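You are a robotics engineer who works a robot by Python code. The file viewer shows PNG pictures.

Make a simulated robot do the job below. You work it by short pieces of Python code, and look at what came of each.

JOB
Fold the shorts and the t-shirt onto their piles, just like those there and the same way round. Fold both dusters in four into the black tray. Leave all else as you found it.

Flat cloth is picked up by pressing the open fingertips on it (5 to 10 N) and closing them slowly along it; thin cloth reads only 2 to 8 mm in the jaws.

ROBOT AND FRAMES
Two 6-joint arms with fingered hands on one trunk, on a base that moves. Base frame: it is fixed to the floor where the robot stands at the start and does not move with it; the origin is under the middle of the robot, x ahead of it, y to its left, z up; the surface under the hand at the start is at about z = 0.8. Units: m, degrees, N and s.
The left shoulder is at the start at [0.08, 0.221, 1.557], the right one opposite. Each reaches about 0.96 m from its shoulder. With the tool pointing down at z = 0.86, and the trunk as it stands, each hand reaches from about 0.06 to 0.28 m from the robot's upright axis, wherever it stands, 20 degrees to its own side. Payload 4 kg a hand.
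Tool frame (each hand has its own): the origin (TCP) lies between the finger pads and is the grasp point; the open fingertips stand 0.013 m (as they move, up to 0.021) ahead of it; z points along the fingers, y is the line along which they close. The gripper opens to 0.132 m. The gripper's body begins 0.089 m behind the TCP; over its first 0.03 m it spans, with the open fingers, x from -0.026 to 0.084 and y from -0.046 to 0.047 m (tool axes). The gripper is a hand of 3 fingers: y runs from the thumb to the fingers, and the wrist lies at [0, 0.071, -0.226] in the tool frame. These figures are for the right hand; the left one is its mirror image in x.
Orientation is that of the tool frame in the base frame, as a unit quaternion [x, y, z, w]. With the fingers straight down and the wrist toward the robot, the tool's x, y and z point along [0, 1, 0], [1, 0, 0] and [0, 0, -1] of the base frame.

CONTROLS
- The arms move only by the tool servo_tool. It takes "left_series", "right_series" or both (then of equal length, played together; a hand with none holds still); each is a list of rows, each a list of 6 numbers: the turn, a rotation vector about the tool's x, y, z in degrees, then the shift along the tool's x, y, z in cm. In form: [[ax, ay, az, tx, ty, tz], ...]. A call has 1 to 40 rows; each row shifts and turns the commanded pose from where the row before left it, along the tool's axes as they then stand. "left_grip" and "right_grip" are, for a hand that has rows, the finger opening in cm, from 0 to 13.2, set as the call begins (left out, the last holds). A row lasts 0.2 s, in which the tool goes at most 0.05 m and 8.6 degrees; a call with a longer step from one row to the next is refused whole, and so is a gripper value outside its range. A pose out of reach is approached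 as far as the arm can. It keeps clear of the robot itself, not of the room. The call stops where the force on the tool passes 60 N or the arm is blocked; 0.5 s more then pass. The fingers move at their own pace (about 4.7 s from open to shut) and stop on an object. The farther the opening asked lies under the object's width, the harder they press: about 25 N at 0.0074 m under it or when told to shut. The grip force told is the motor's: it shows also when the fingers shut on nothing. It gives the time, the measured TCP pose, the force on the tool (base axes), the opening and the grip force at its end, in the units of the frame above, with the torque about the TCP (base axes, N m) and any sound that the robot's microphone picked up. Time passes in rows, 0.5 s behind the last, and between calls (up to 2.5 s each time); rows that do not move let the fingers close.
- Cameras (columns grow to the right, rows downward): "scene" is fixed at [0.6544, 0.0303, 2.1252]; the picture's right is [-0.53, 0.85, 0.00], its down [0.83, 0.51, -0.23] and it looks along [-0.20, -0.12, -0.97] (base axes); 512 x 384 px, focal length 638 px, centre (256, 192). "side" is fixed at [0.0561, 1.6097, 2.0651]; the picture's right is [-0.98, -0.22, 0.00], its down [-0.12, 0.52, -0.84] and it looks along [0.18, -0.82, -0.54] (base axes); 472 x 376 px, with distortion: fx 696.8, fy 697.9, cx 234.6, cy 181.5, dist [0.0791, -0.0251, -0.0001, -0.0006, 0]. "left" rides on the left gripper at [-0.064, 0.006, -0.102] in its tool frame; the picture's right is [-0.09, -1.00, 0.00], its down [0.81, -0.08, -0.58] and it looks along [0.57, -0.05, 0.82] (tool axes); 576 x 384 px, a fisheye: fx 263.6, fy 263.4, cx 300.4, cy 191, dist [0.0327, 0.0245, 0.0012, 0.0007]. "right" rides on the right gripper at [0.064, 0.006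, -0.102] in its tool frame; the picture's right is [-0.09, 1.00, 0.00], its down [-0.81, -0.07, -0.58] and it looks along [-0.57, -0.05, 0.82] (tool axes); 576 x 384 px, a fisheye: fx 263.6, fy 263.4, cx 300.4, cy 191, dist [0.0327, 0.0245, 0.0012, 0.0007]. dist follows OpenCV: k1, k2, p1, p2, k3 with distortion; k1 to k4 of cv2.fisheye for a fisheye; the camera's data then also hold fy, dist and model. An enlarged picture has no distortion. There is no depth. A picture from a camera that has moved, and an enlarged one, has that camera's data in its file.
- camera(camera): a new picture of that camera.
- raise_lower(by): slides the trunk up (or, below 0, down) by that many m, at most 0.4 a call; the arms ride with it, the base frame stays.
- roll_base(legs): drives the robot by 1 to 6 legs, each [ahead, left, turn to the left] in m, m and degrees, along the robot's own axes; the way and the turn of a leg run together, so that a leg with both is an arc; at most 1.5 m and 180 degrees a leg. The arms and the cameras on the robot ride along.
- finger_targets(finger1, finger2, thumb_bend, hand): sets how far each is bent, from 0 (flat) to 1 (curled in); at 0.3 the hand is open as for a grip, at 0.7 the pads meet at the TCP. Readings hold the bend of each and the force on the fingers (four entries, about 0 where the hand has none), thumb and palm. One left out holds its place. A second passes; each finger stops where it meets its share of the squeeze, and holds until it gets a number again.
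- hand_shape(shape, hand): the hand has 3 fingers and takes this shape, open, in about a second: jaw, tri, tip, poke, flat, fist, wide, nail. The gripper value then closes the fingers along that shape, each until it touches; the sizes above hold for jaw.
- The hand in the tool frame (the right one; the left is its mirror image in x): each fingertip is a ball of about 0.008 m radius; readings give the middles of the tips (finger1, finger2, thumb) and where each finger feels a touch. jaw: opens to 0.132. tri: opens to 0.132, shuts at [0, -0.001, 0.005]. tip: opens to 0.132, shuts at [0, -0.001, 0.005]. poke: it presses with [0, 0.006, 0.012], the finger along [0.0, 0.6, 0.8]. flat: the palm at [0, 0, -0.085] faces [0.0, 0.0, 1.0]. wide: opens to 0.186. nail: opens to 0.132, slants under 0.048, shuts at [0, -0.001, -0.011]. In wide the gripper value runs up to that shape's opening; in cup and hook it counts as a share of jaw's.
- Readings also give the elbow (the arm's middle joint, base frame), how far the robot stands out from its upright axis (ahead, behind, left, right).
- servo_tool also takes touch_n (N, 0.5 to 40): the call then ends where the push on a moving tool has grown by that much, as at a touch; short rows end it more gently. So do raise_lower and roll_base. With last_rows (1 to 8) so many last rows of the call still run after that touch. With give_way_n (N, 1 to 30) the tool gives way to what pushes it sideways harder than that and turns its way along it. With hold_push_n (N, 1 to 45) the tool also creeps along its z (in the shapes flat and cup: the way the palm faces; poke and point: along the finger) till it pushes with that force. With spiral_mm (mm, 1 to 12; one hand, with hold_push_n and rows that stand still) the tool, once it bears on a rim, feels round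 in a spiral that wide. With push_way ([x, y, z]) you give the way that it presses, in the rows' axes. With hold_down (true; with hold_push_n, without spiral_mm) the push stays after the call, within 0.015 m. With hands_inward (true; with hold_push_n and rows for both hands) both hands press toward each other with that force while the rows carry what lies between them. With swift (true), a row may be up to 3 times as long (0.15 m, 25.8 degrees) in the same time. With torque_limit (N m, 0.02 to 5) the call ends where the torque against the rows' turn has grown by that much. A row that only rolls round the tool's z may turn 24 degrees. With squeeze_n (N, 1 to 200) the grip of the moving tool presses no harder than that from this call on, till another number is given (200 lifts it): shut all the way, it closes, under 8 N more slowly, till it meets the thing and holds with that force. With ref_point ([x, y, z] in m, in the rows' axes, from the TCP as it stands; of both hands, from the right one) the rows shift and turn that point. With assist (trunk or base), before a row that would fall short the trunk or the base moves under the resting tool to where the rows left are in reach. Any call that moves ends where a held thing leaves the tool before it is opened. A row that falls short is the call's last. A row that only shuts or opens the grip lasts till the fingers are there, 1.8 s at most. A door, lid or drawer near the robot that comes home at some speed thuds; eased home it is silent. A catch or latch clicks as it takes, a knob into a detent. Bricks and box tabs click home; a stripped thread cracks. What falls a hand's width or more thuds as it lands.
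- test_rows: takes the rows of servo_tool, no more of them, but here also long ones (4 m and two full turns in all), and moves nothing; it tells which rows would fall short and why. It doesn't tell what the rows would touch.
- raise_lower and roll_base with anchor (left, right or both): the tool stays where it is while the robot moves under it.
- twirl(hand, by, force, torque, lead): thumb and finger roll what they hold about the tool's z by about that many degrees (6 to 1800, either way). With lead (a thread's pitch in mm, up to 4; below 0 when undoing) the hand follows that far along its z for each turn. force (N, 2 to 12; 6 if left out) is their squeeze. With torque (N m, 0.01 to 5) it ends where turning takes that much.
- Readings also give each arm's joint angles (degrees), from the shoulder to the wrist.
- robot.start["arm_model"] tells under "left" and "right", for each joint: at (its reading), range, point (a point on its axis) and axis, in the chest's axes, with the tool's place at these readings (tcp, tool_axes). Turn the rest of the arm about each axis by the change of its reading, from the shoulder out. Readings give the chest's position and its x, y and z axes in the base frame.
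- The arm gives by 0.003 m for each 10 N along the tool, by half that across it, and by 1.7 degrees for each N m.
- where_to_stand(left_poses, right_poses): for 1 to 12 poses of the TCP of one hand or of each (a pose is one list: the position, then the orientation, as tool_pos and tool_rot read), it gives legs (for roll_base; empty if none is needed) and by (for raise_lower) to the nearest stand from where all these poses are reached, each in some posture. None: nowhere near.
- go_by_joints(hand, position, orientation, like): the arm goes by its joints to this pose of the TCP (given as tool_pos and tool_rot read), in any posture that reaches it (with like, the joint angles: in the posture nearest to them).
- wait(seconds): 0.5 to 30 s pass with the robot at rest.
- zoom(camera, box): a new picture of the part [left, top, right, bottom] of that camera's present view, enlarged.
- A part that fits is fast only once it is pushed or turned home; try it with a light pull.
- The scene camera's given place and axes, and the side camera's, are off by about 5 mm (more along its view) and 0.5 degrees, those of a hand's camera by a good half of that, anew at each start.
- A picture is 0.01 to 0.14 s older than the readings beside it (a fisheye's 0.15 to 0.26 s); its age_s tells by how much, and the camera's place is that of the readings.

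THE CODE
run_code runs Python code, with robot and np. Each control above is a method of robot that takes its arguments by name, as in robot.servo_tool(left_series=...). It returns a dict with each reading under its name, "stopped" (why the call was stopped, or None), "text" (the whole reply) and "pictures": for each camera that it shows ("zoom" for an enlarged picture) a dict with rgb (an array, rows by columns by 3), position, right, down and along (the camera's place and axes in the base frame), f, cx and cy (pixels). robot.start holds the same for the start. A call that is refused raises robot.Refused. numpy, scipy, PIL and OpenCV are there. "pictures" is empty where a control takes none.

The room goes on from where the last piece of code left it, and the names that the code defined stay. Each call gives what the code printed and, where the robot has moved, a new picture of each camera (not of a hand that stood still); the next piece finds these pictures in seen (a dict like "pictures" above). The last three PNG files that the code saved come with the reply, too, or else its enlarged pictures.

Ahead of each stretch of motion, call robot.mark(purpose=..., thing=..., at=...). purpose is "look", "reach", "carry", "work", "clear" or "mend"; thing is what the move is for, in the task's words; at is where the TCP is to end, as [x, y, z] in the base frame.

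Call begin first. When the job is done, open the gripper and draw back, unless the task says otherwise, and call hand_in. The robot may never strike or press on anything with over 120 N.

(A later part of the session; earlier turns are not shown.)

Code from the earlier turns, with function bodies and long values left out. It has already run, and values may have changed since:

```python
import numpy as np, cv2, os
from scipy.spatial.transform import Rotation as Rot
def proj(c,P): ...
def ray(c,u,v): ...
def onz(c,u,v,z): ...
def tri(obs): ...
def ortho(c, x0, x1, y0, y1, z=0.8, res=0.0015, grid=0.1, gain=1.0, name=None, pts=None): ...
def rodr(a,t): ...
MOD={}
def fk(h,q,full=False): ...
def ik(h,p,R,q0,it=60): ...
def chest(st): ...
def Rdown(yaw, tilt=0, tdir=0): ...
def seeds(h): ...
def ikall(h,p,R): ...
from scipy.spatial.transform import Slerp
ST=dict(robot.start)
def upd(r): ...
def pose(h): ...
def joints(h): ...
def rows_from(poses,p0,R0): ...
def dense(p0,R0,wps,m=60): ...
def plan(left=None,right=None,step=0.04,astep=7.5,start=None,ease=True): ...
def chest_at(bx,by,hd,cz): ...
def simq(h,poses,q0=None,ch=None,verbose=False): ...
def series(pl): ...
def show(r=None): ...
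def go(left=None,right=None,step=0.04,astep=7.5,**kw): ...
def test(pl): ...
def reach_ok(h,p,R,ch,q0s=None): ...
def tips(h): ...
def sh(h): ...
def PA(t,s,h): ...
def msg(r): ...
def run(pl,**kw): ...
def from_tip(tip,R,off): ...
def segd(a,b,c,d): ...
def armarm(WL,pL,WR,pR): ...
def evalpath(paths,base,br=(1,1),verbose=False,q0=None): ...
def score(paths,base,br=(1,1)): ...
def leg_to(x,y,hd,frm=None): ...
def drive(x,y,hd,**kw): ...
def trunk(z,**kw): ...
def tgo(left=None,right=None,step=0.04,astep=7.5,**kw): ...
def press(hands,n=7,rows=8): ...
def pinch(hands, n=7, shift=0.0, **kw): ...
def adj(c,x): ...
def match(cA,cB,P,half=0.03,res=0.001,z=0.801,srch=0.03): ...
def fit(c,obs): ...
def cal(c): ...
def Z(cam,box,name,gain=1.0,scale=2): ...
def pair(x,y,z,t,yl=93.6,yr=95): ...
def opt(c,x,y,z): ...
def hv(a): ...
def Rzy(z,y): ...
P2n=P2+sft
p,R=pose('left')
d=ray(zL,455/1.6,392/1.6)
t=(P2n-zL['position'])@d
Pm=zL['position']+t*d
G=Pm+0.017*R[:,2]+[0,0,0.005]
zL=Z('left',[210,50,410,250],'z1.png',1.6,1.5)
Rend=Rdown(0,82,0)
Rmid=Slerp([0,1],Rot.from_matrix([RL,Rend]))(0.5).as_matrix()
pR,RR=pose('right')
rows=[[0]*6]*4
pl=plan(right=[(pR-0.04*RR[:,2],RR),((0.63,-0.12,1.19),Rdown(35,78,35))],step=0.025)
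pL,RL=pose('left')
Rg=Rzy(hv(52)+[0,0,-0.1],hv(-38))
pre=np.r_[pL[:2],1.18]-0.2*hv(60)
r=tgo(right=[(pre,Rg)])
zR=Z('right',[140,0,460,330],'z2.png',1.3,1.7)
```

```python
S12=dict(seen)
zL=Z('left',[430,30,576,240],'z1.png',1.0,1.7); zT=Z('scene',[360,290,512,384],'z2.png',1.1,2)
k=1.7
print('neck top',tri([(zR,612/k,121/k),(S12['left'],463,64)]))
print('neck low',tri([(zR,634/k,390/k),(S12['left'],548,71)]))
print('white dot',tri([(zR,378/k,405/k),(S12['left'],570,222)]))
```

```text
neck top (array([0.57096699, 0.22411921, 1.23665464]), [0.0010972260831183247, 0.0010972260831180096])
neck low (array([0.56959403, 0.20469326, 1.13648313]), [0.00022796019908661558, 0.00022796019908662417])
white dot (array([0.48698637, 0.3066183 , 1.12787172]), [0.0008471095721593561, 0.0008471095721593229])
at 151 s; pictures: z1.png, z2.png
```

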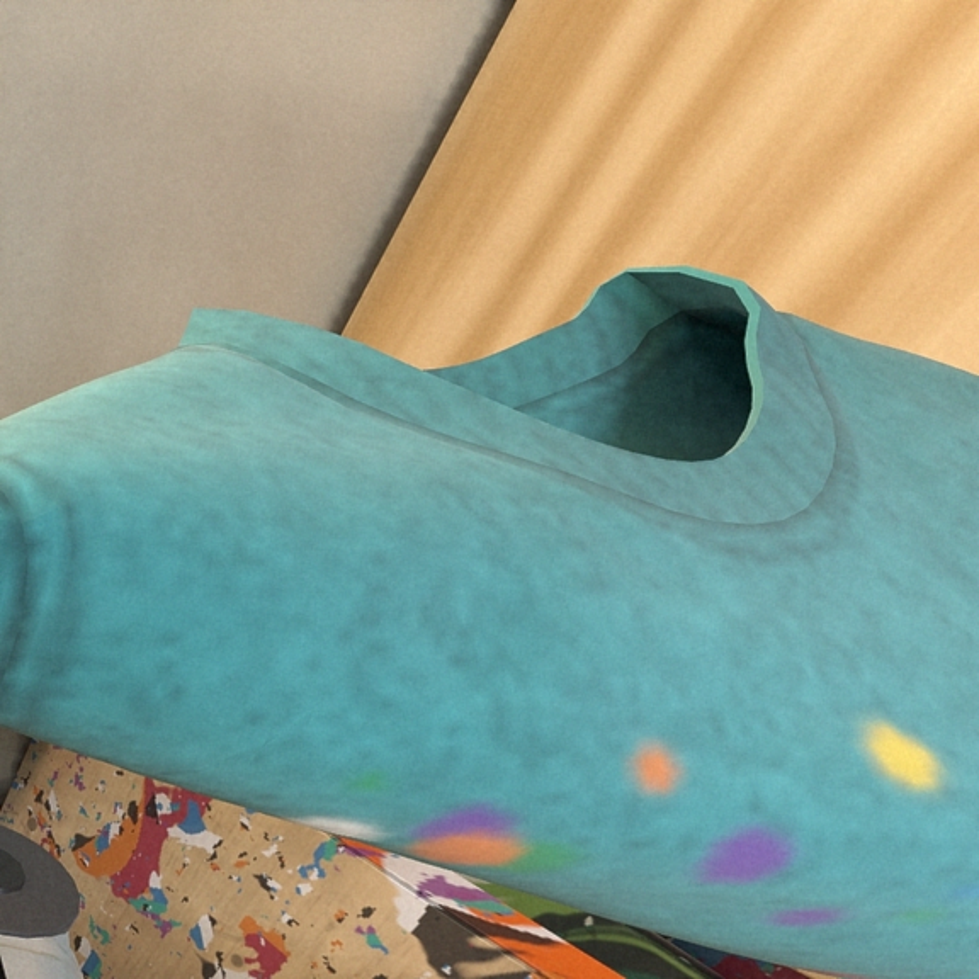

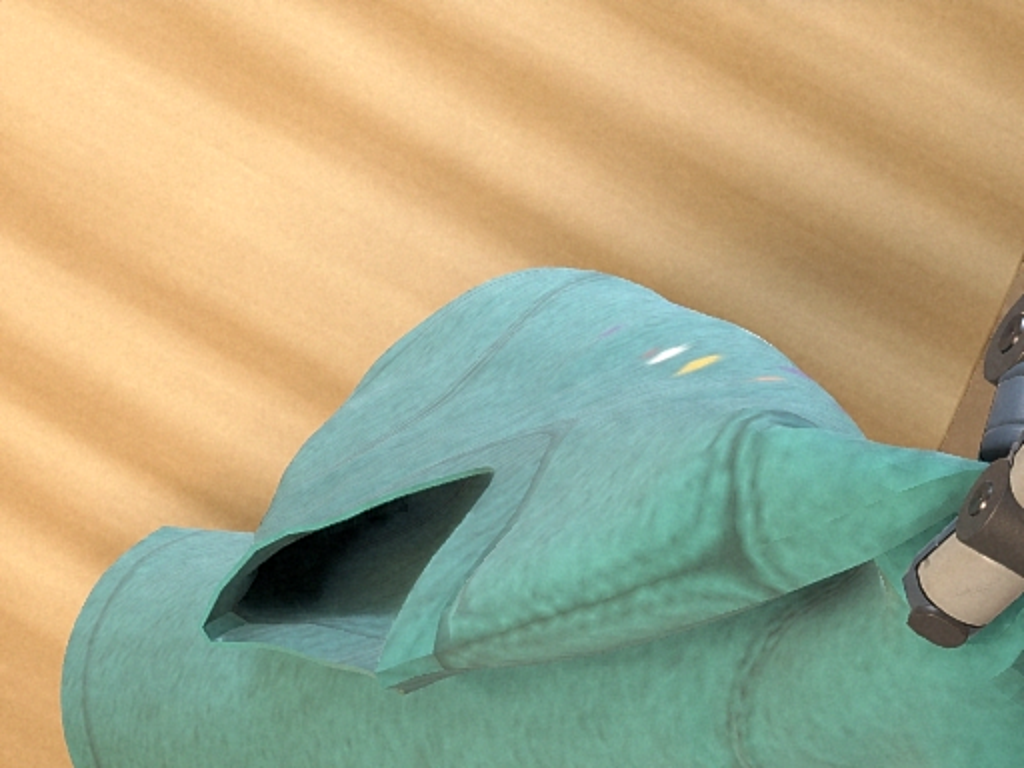

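```python
k=1.7
N2=np.array([0.5696,0.2047,1.1365])
d=ray(zR,566/k,562/k)
for t in np.arange(0.24,0.36,0.02):
    P=zR['position']+t*d; print(round(t,2),P.round(3),round(np.linalg.norm(P-N2),3),(proj(zT,P)*2).round(),proj(S12['left'],P).round())
print('armhole mid',tri([(zR,440/k,597/k),(zT,500/2,335/2)]))
print('front neck',tri([(zR,497/k,300/k),(zT,492/2,470/2)]))
print('shoulder R',tri([(zT,750/2,570/2),(S12['left'],395,100)]))
```

```text
0.24 [0.486 0.164 1.105] 0.099 [225. 198.] [674.  66.]
0.26 [0.497 0.175 1.092] 0.091 [235. 267.] [657.  80.]
0.28 [0.507 0.186 1.08 ] 0.086 [245. 334.] [642.  91.]
0.3 [0.518 0.198 1.067] 0.087 [255. 401.] [629. 101.]
0.32 [0.529 0.209 1.055] 0.092 [265. 466.] [617. 110.]
0.34 [0.539 0.22  1.042] 0.1 [275. 530.] [607. 117.]
armhole mid (array([0.4700104 , 0.24535712, 1.04308933]), [1.999452498769141e-05, 1.999452498783236e-05])
front neck (array([0.51741174, 0.23073083, 1.18366012]), [0.0032723404834561725, 0.0032723404834561864])
shoulder R (array([0.52974518, 0.24869008, 1.31063864]), [0.0007747243003292723, 0.0007747243003292985])
at 151 s; pictures: none, as the robot has not moved
```

```python
pL,RL=pose('left'); SH=np.array([0.533,0.213,1.05])
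def Rz(a): return rodr(np.array([0,0,1.]),np.radians(a))
for rot,sft in ((-40,(0.04,-0.06,0)),(-50,(0.05,-0.08,0)),(-55,(0.06,-0.1,0))):
    pl_=pL+sft; Rl=Rz(rot)@RL; S_=pl_+Rz(rot)@(SH-pL); hd=150+rot-22
    Rg=Rzy(hv(hd)+[0,0,-0.3],hv(hd-90))
    Q,E,W=simq('left',[(pl_,Rl)]); Q2,E2,W2=simq('right',[(S_-0.07*Rg[:,2],Rg),(S_+0.02*Rg[:,2],Rg)])
    print(rot,S_.round(3),Q.round(),E.round(3),W[0][4].round(2),Q2.round().tolist(),E2.round(3))
```

```text
-40 [0.523 0.154 1.05 ] [[   4.   19.  118.   27. -103.  -28.]] [0.] [0.38 0.36 1.46] [[2.0, 43.0, 22.0, 57.0, -115.0, -28.0], [-6.0, 42.0, 22.0, 61.0, -113.0, -26.0]] [0.035 0.064]
-50 [0.522 0.14  1.05 ] [[   4.   23.  111.   33. -104.  -36.]] [0.] [0.42 0.36 1.46] [[4.0, 42.0, 20.0, 62.0, -111.0, -26.0], [-5.0, 40.0, 22.0, 66.0, -105.0, -23.0]] [0.    0.031]
-55 [0.527 0.123 1.05 ] [[   3.   26.  106.   35. -104.  -40.]] [0.] [0.44 0.35 1.46] [[6.0, 33.0, 37.0, 67.0, -112.0, -17.0], [-3.0, 49.0, 2.0, 67.0, -98.0, -32.0]] [0.   0.02]
at 151 s; pictures: none, as the robot has not moved
```

```python
def margin(h,Q):
    rng=MOD[h]['rng'].copy(); rng[1,0]=-22; rng[2,0]=25
    return np.minimum(Q-rng[:,0],rng[:,1]-Q).min()
rs=np.random.RandomState(0); best=[]
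for i in range(900):
    rot=rs.uniform(-70,-45); sft=np.array([rs.uniform(-0.06,0.06),rs.uniform(-0.22,-0.02),rs.uniform(-0.02,0.08)]); mis=rs.uniform(15,28); pit=rs.uniform(0,0.4); ln=rs.uniform(0,12)
    pl_=pL+sft; Rl=Rz(rot)@Rdown(2,82+ln,2); S_=pl_+Rz(rot)@(SH-pL); hd=150+rot-mis
    Rg=Rzy(hv(hd)+[0,0,-pit],hv(hd-90))
    Q,E,W=simq('left',[(pl_,Rl)]); Q2,E2,W2=simq('right',[(S_-0.07*Rg[:,2],Rg),(S_+0.02*Rg[:,2],Rg)])
    if max(E.max(),E2.max())<1e-3: best.append((min(margin('left',Q),margin('right',Q2)),round(rot),sft.round(3),round(mis),round(pit,2),round(ln),S_.round(3),Q.round()[0],Q2.round()[-1]))
for b in sorted(best,key=lambda b:-b[0])[:6]: print(b)
```

```text
(np.float64(15.344389113864764), -69, array([ 0.058, -0.135, -0.001]), 28, 0.33, 11, array([0.512, 0.1  , 1.049]), array([  3.,  27.,  96.,  49., -96., -52.]), array([ -2.,  20.,  54.,  77., -89.,  -4.]))
(np.float64(14.861176835423095), -66, array([ 0.038, -0.098, -0.017]), 25, 0.22, 10, array([0.494, 0.135, 1.033]), array([  7.,  23., 101.,  48., -99., -53.]), array([ -5.,  24.,  41.,  81., -90., -17.]))
(np.float64(13.528945861469964), -66, array([ 0.034, -0.077, -0.005]), 23, 0.32, 9, array([0.49 , 0.155, 1.045]), array([   9.,   24.,  102.,   49., -101.,  -53.]), array([ -8.,  22.,  50.,  77., -90.,  -7.]))
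(np.float64(11.89279977057133), -67, array([ 0.018, -0.049, -0.011]), 25, 0.28, 10, array([0.474, 0.184, 1.039]), array([  13.,   22.,  103.,   52., -103.,  -55.]), array([-12.,  19.,  52.,  80., -84.,  -8.]))
(np.float64(11.84711345622216), -63, array([ 0.023, -0.026,  0.009]), 21, 0.23, 11, array([0.482, 0.204, 1.059]), array([  16.,   23.,  105.,   53., -103.,  -52.]), array([-12.,  26.,  43.,  80., -90., -13.]))
(np.float64(11.482256783053941), -59, array([ 0.011, -0.048,  0.026]), 27, 0.23, 10, array([0.474, 0.177, 1.076]), array([  12.,   20.,  114.,   49., -104.,  -44.]), array([-10.,  20.,  56.,  80., -92.,  -6.]))
at 151 s; pictures: none, as the robot has not moved
```

```python
rot=-66; sft=np.array([0.04,-0.09,0.0]); pl_=pL+sft; Rl=Rz(rot)@Rdown(2,91,2); S_=pl_+Rz(rot)@(SH-pL); hd=60
Rg=Rzy(hv(hd)+[0,0,-0.28],hv(hd-90)); pre=S_-0.085*Rg[:,2]; print(S_,pre)
pR,RR=pose('right')
robot.mark(purpose='reach',thing='t-shirt',at=S_.round(3).tolist())
r=tgo(left=[(pL+0.5*sft,Rz(-33)@Rdown(2,87,2)),(pl_,Rl)],right=[((0.42,0.06,1.12),Rzy(hv(56)+[0,0,-0.2],hv(-34))),(pre,Rg)],astep=5); show(r)
r=upd(robot.wait(seconds=1.0))
zR=Z('right',[180,20,420,280],'z1.png',1.3,1.7); zT=Z('scene',[320,240,470,384],'z2.png',1.1,2); zL=Z('left',[400,30,576,240],'z3.png',1.0,1.5)
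```

```text
[0.49620638 0.1423482  1.05      ] [0.45528041 0.07146234 1.07291854]
MSG: left joints allow a turn about the tool's z of: [110.0, -40.0] | right joints allow a turn about the tool's z of: [160.0, -170.0]
left [0.5492 0.192  1.3596] yaw 103 z [ 0.44 -0.9   0.02] F [0.7, 1.3, -0.4] w 0.0 g 25.0 q [  10   24  103   50 -102  -52]
right [0.4554 0.0712 1.0732] yaw -30 z [ 0.48  0.83 -0.27] F [1.0, 1.0, -0.8] w 0.0459 g 0.1 q [   3   10   73   76 -102    0]
t 154.6 base [-0.1114, 0.0848, 0.4] chest [-0.1061, 0.0889, 1.581]
at 156 s; pictures: scene, right, left, side, z1.png, z2.png, z3.png
```

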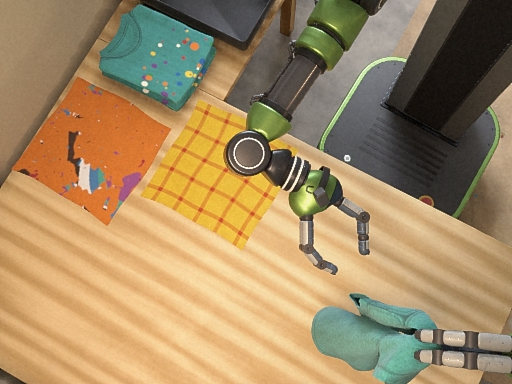

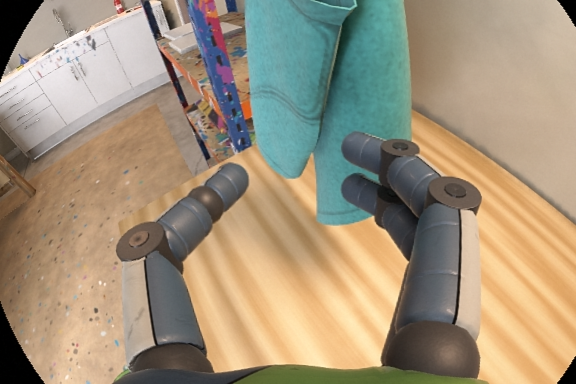

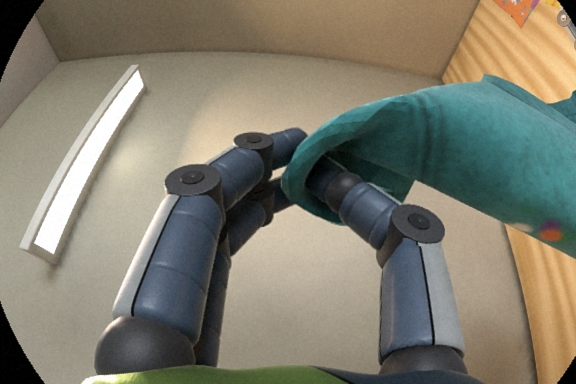

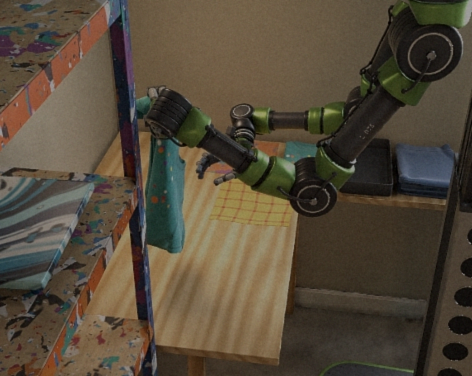

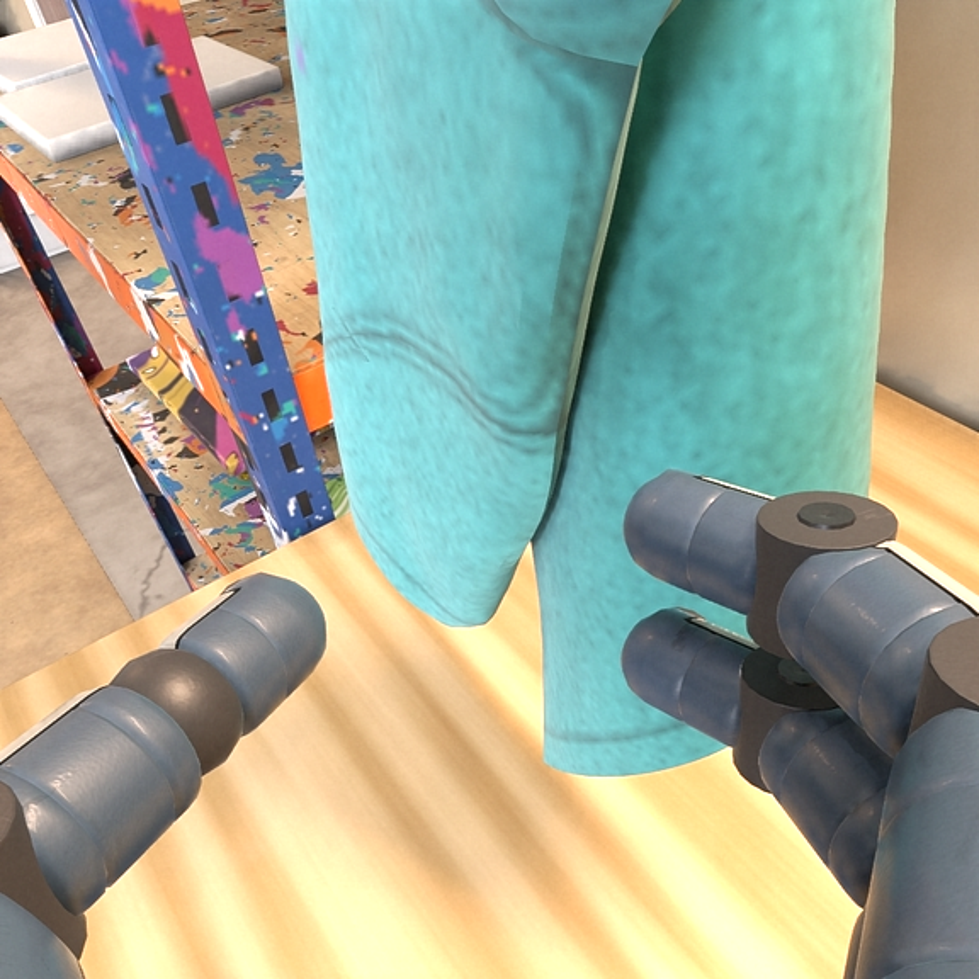

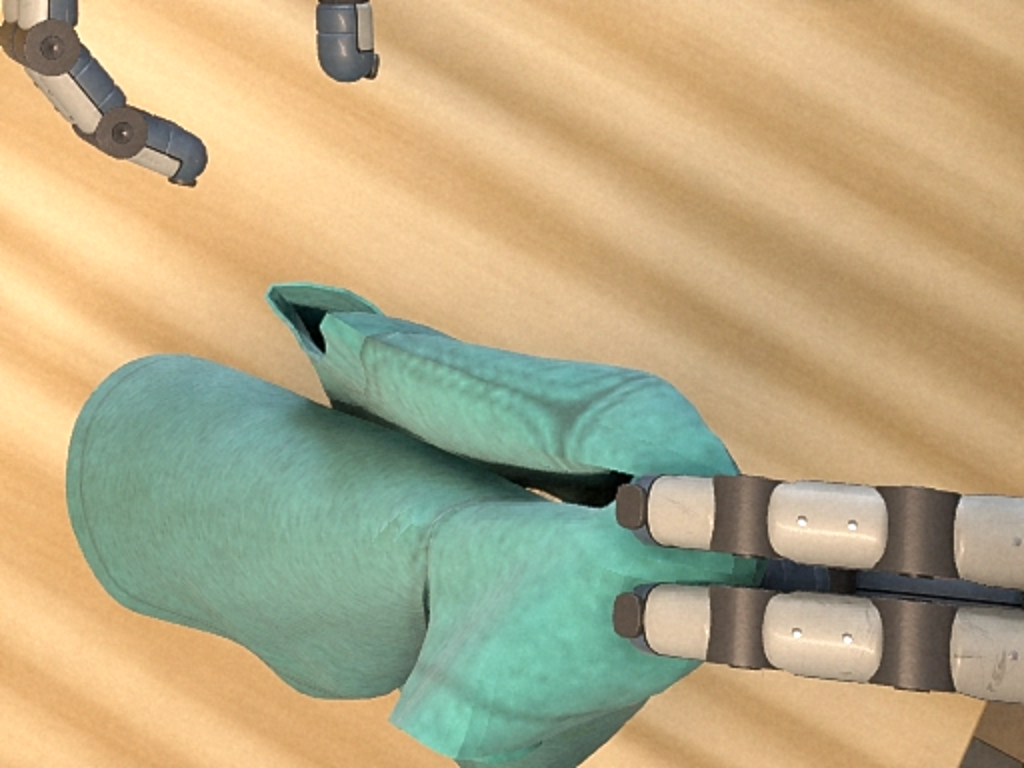

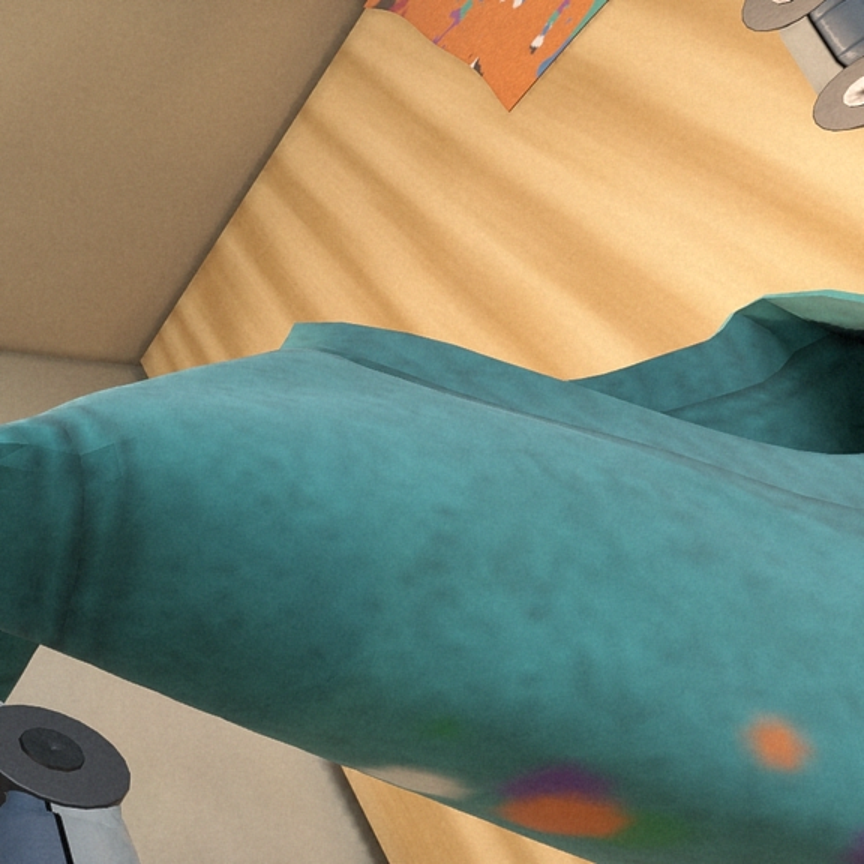

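```python
S13=dict(seen); k=1.7
N2,e=tri([(S13['right'],357,5),(zT,268/2,295/2)]); print('neck low',N2,e)
d=ray(zR,556/k,433/k); p,R=pose('right')
for t in np.arange(0.15,0.25,0.01):
    P=zR['position']+t*d; print(round(t,2),P.round(3),round(np.linalg.norm(P-N2),3),(proj(zT,P)*2).round(),(R.T@(P-p)).round(3))
print('hem lobe',tri([(zR,620/k,776/k),(zT,75/2,440/2)]))
```

```text
neck low [0.51764312 0.10145476 1.13245236] [0.0029915069947914086, 0.002991506994791371]
0.15 [0.488 0.1   1.075] 0.065 [297. 220.] [0.013 0.013 0.039]
0.16 [0.492 0.107 1.069] 0.069 [306. 246.] [0.009 0.014 0.048]
0.17 [0.497 0.114 1.063] 0.073 [316. 272.] [0.006 0.014 0.058]
0.18 [0.501 0.12  1.057] 0.079 [326. 297.] [0.003 0.014 0.067]
0.19 [0.506 0.127 1.052] 0.086 [335. 323.] [-0.001  0.015  0.077]
0.2 [0.51  0.134 1.046] 0.093 [345. 348.] [-0.004  0.015  0.086]
0.21 [0.514 0.141 1.04 ] 0.101 [354. 373.] [-0.008  0.016  0.095]
0.22 [0.519 0.148 1.034] 0.109 [363. 398.] [-0.011  0.016  0.105]
0.23 [0.523 0.154 1.028] 0.117 [372. 422.] [-0.014  0.017  0.114]
0.24 [0.528 0.161 1.022] 0.126 [382. 447.] [-0.018  0.017  0.124]
hem lobe (array([0.54702434, 0.10467986, 0.8881601 ]), [0.02861422861241227, 0.02861422861241224])
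at 156 s; pictures: none, as the robot has not moved
```

```python
p,R=pose('right'); G=p+R@np.array([-0.008,0.003,0.099]); Rg=Rz(8)@R
r=tgo(right=[(p+R@np.array([-0.004,0.006,0.06]),Rz(4)@R),(G,Rg)],step=0.02,right_grip=4.0)
zR=Z('right',[200,50,400,250],'z1.png',1.3,1.4)
r=upd(robot.servo_tool(right_series=[[0]*6]*8,right_grip=0)); show(r)
zR=Z('right',[200,50,400,250],'z2.png',1.3,1.4)
```

```text
MSG: right joints allow a turn about the tool's z of: [30.0, -160.0]
left [0.5505 0.1923 1.3594] yaw 103 z [ 0.44 -0.9   0.02] F [0.3, 1.7, -0.1] w 0.0 g 25.1 q [  10   24  102   50 -102  -52]
right [0.5056 0.1505 1.0382] yaw -22 z [ 0.37  0.89 -0.27] F [0.8, 1.3, -0.9] w 0.0 g 24.9 q [ -6  30  36  74 -96 -16]
t 162.4 base [-0.1113, 0.0848, 0.4] chest [-0.105, 0.0892, 1.5809]
at 162 s; pictures: scene, right, side, z1.png, z2.png
```

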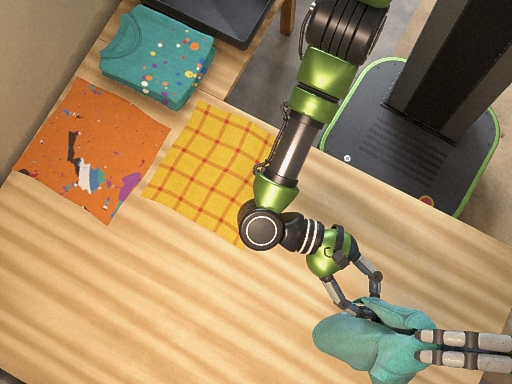

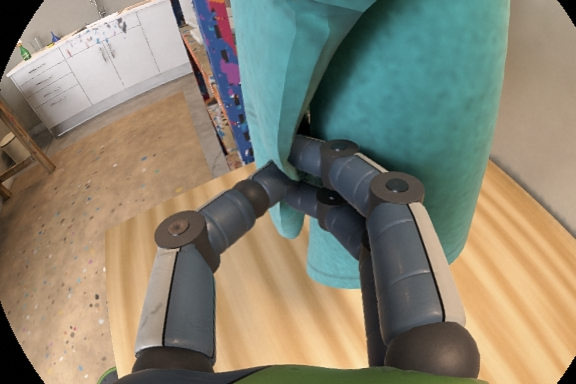

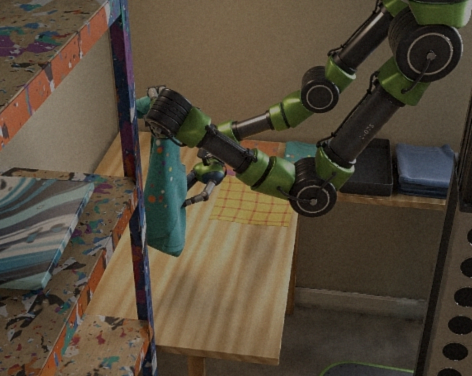

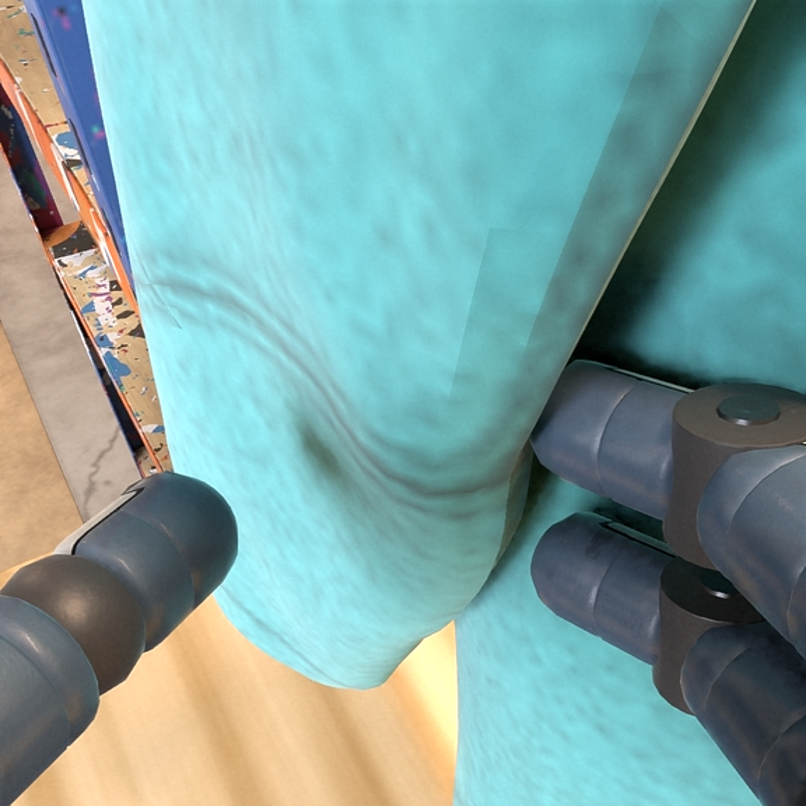

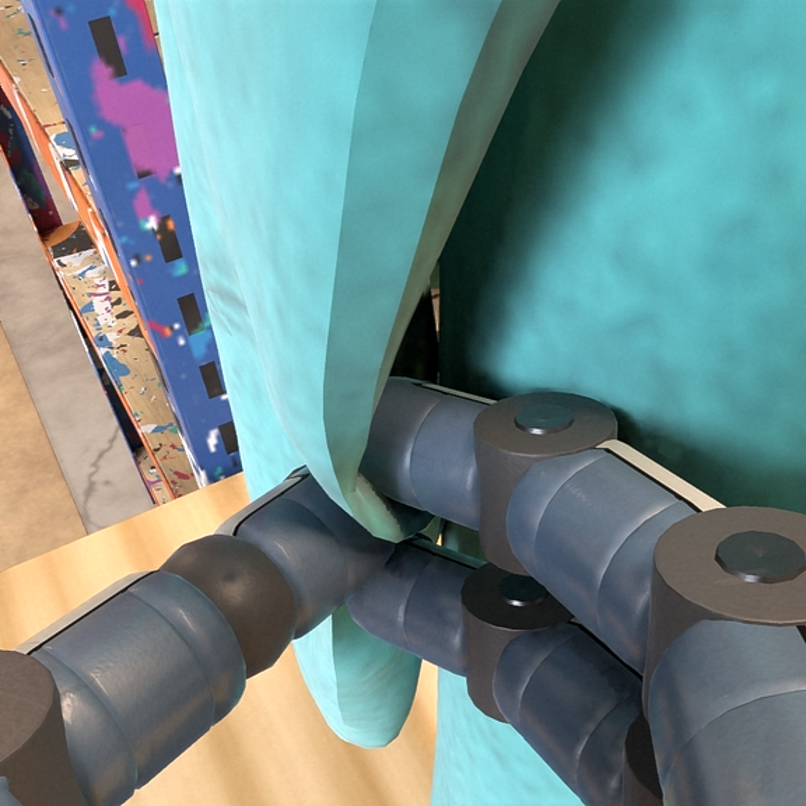

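```python
print(ST['right_fingertips'],ST['right_bend'],ST['right_finger forces'])
zR=Z('right',[255,130,345,220],'z1.png',1.6,1.5); zT=Z('scene',[335,270,415,340],'z2.png',1.2,1.5)
```

```text
[[0.013, 0.004, 0.006], [-0.0123, 0.0011, 0.0051], [-0.0002, -0.0068, 0.004]] [0.71, 0.73, 0.7] [0.0, 0.0, 0.1, 0.1, 0.0, 0.0]
at 162 s; pictures: z1.png, z2.png
```

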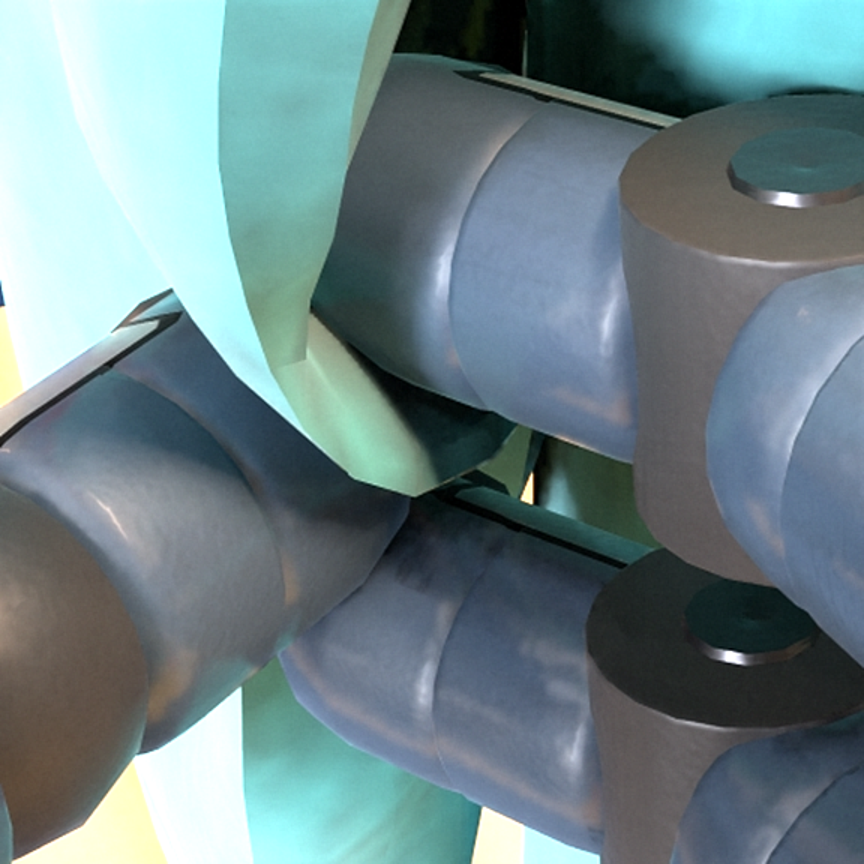

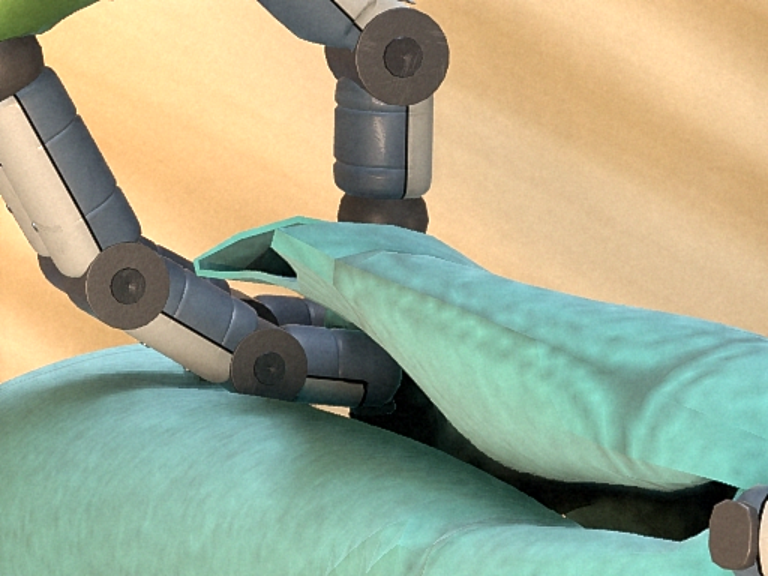

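```python
pL,RL=pose('left'); pR,RR=pose('right')
def sl(A,B,t): return Slerp([0,1],Rot.from_matrix([A,B]))(t).as_matrix()
RLe=Rdown(-8,78,-8); RRe=Rdown(10,78,10)
L=[((0.555,0.255,1.345),sl(RL,RLe,0.33)),((0.555,0.31,1.32),sl(RL,RLe,0.67)),((0.555,0.335,1.285),RLe)]
Rr=[((0.515,0.07,1.09),sl(RR,RRe,0.33)),((0.535,0.025,1.195),sl(RR,RRe,0.67)),((0.555,0.02,1.305),RRe)]
pl=plan(left=L,right=Rr,step=0.03,astep=6); print([round(np.linalg.norm(a[0]-b[0]),3) for a,b in zip(pl['left'],pl['right'])])
robot.mark(purpose='work',thing='t-shirt',at=[0.555,0.02,1.305])
r=tgo(left=L,right=Rr,step=0.03,astep=6); show(r)
r=upd(robot.wait(seconds=0.8))
zS=Z('side',[90,70,230,270],'z1.png',2.4); zT=Z('scene',[200,190,512,384],'z2.png',1.1,2)
```

```text
[np.float64(0.326), np.float64(0.324), np.float64(0.321), np.float64(0.32), np.float64(0.318), np.float64(0.317), np.float64(0.316), np.float64(0.315), np.float64(0.314), np.float64(0.314), np.float64(0.312), np.float64(0.31), np.float64(0.309), np.float64(0.309), np.float64(0.311), np.float64(0.314), np.float64(0.316)]
MSG: left joints allow a turn about the tool's z of: [140.0, -190.0] | right joints allow a turn about the tool's z of: [160.0, -170.0]
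left [0.5547 0.3331 1.2859] yaw -8 z [ 0.97 -0.14 -0.21] F [1.5, 0.9, -1.4] w 0.0 g 24.6 q [  7   9 121   9 -92 -12]
right [0.5553 0.0197 1.3052] yaw 10 z [ 0.96  0.17 -0.21] F [1.8, -1.1, -1.1] w 0.0 g 24.8 q [-16  12 120  -4 -94   5]
t 167.2 base [-0.1113, 0.0848, 0.4] chest [-0.1062, 0.0892, 1.581]
at 168 s; pictures: scene, right, left, side, z1.png, z2.png
```

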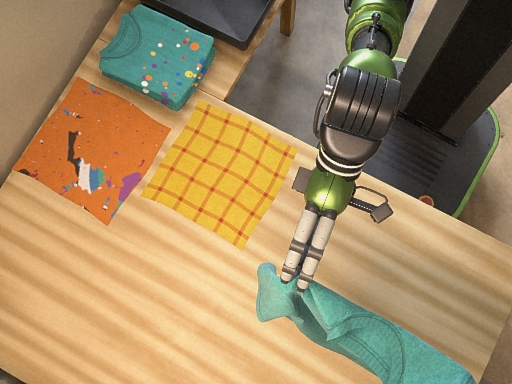

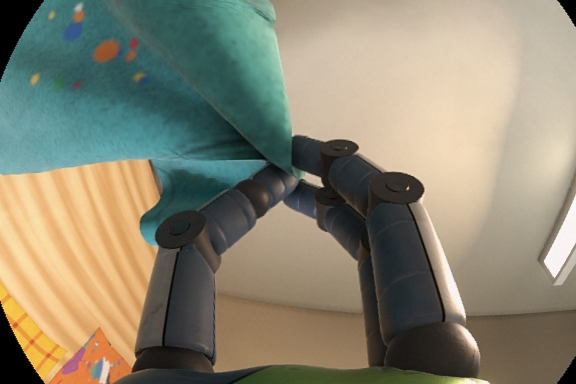

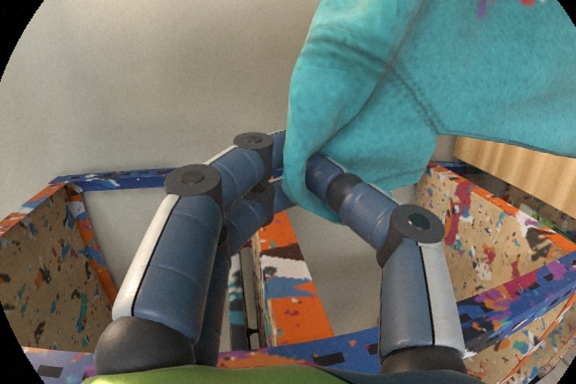

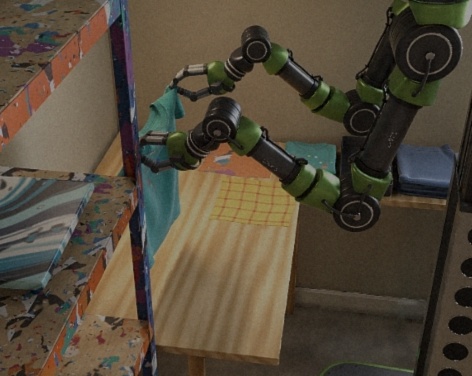

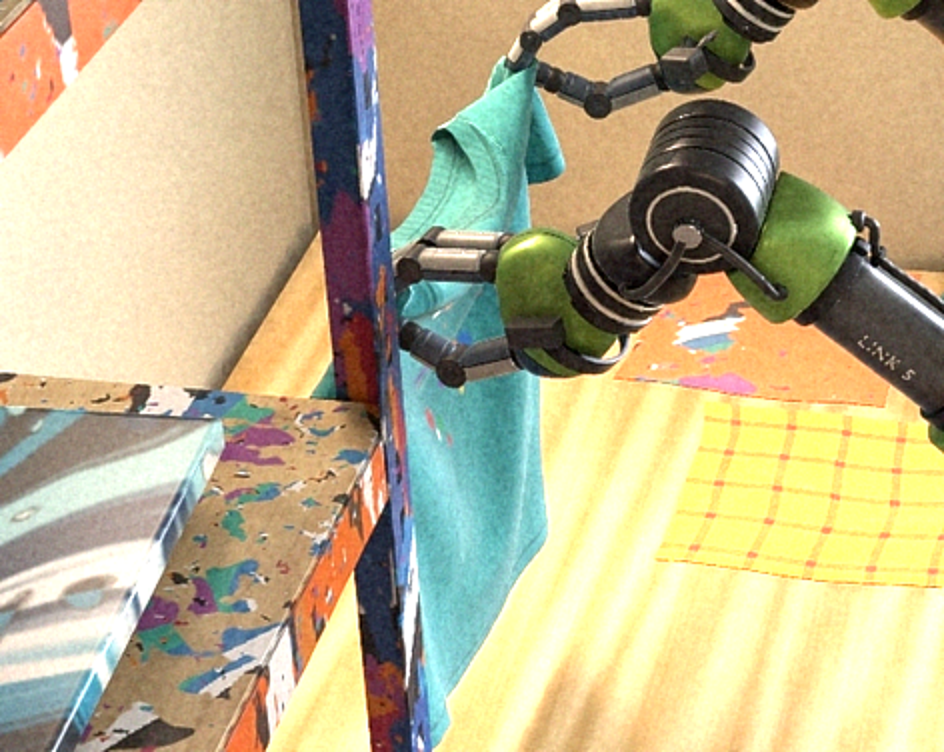

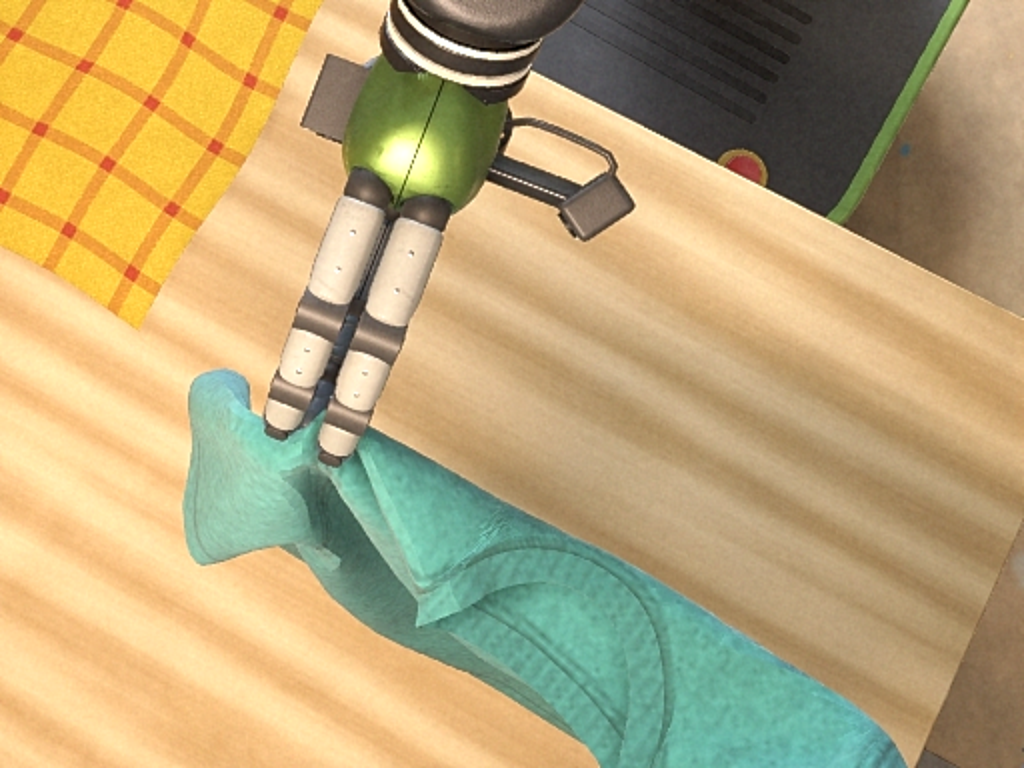

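```python
WP=[(0.70,1.275,76),(0.775,1.215,72),(0.745,1.16,68),(0.655,1.07,62),(0.52,0.94,52),(0.43,0.87,45),(0.375,0.838,40)]
L=[];Rr=[]
for i,(x,z,t) in enumerate(WP):
    f=i/(len(WP)-1); dz=-0.01*(1-f); dx=0.01*f
    L.append(((x+dx,0.333,z+dz),Rdown(-8,t,-8))); Rr.append(((x-dx,0.019,z-dz),Rdown(8,t,8)))
pl=plan(left=L,right=Rr,step=0.028)
for h in pl:
    Q,E,W=simq(h,pl[h]); print(h,len(Q),E.max().round(4),Q.min(0).round(),Q.max(0).round(),'max y',W[:,:,1].max().round(3))
robot.mark(purpose='work',thing='t-shirt',at=list(L[-1][0]))
r=tgo(left=L,right=Rr,step=0.028); show(r)
zT=Z('scene',[220,170,512,384],'z2.png',1.1,2)
```

```text
left 31 0.0001 [  3.  -3.  58.  -1. -92. -12.] [  5.  41. 118.   7. -68. -10.] max y 0.362
right 31 0.0002 [-22.  -3.  59.  -2. -93.   2.] [-10.  42. 118.   1. -69.  14.] max y 0.006
MSG: left joints allow a turn about the tool's z of: [150.0, -190.0] | right joints allow a turn about the tool's z of: [140.0, -190.0]
left [0.3862 0.3323 0.8376] yaw -8 z [ 0.64 -0.09 -0.76] F [1.3, 0.3, -0.4] w 0.0 g 25.4 q [  6  -3  74   0 -70 -14]
right [0.3639 0.0173 0.8386] yaw 8 z [ 0.64  0.09 -0.77] F [1.3, -0.6, -0.7] w 0.0 g 25.2 q [-24  -3  74   0 -71  16]
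t 175.4 base [-0.1113, 0.0848, 0.4] chest [-0.1075, 0.0891, 1.581]
at 176 s; pictures: scene, right, left, side, z2.png
```

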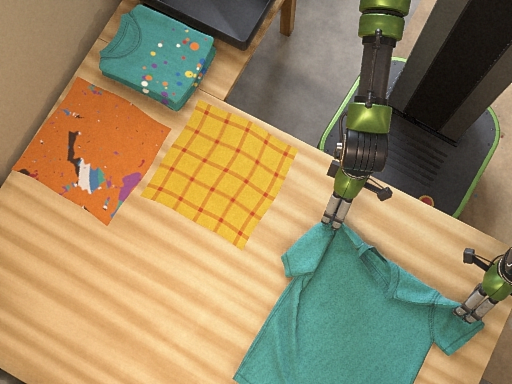

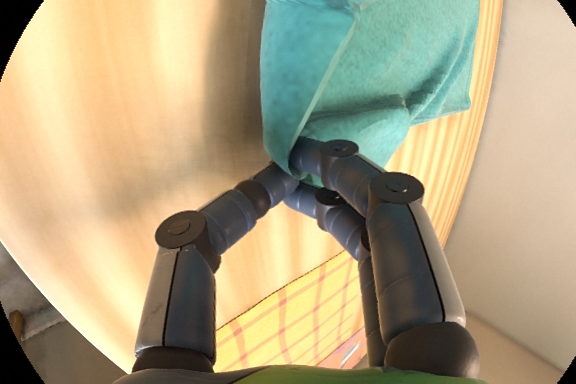

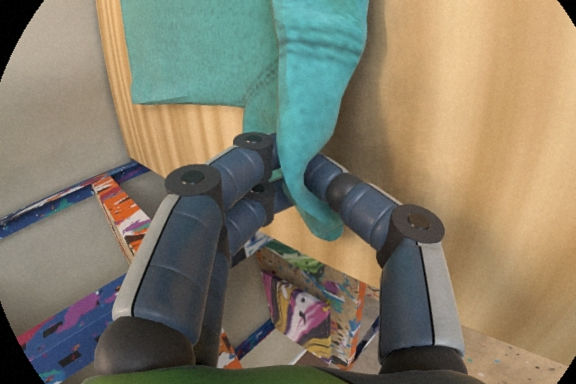

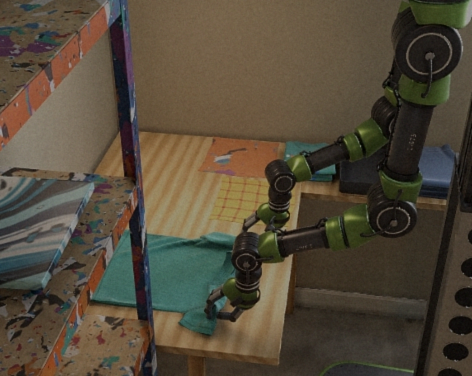

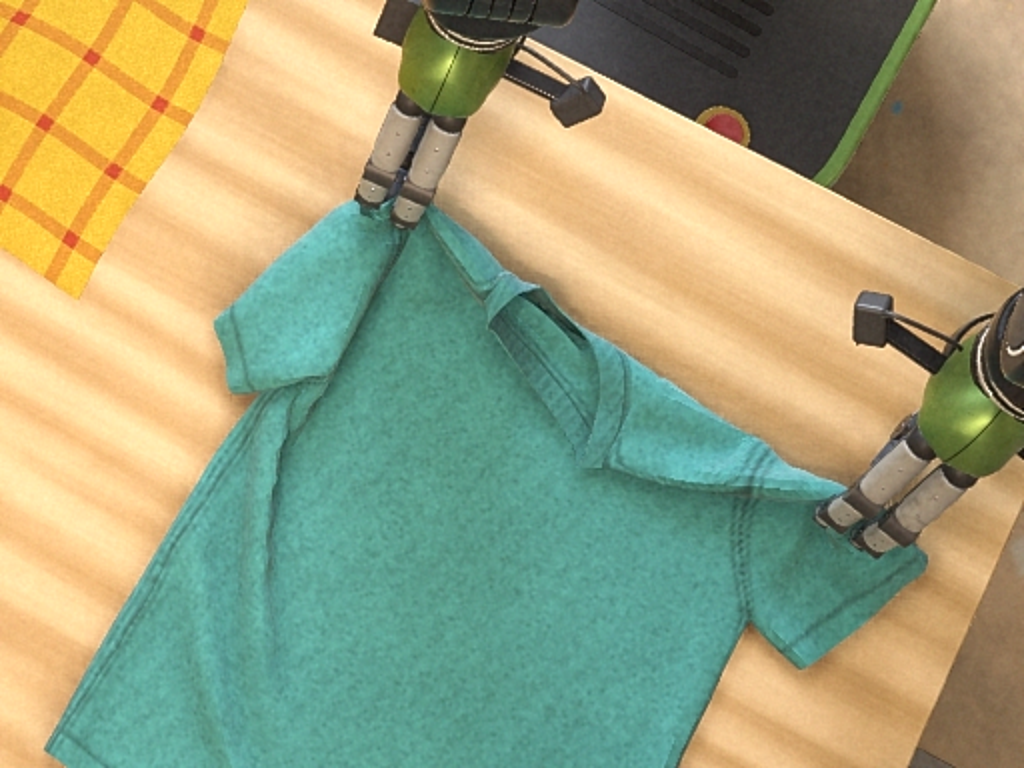

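```python
pL,RL=pose('left'); pR,RR=pose('right')
robot.mark(purpose='clear',thing='t-shirt',at=[0.32,0.33,0.89])
pl=plan(left=[(pL+[-0.035,0,0.002],RL),(pL+[-0.065,0,0.05],RL)],right=[(pR+[-0.035,0,0.002],RR),(pR+[-0.065,0,0.05],RR)],step=0.016)
S=series(pl); r=upd(robot.servo_tool(left_series=[[0]*6]*3+S['left_series'],right_series=[[0]*6]*3+S['right_series'],left_grip=3.0,right_grip=3.0)); show(r)
zT=Z('scene',[220,170,512,384],'z2.png',1.1,2)
ortho(zT,0.28,0.8,-0.1,0.44,name='o1.png',res=0.0006,grid=0.05,z=0.805,gain=1.1)
zS=Z('side',[90,210,260,345],'z1.png',2.4)
```

```text
left [0.3221 0.3315 0.8874] yaw -8 z [ 0.64 -0.09 -0.76] F [1.3, 0.9, -1.6] w 0.0311 g 0.1 q [  7 -16  94   0 -78 -16]
right [0.2998 0.0174 0.8893] yaw 8 z [ 0.63  0.09 -0.77] F [0.6, -0.5, -1.2] w 0.0305 g 0.1 q [-29 -14  94   0 -79  22]
t 178.9 base [-0.1113, 0.0848, 0.4] chest [-0.1082, 0.0889, 1.581]
at 179 s; pictures: scene, right, left, side, z2.png, o1.png, z1.png
```

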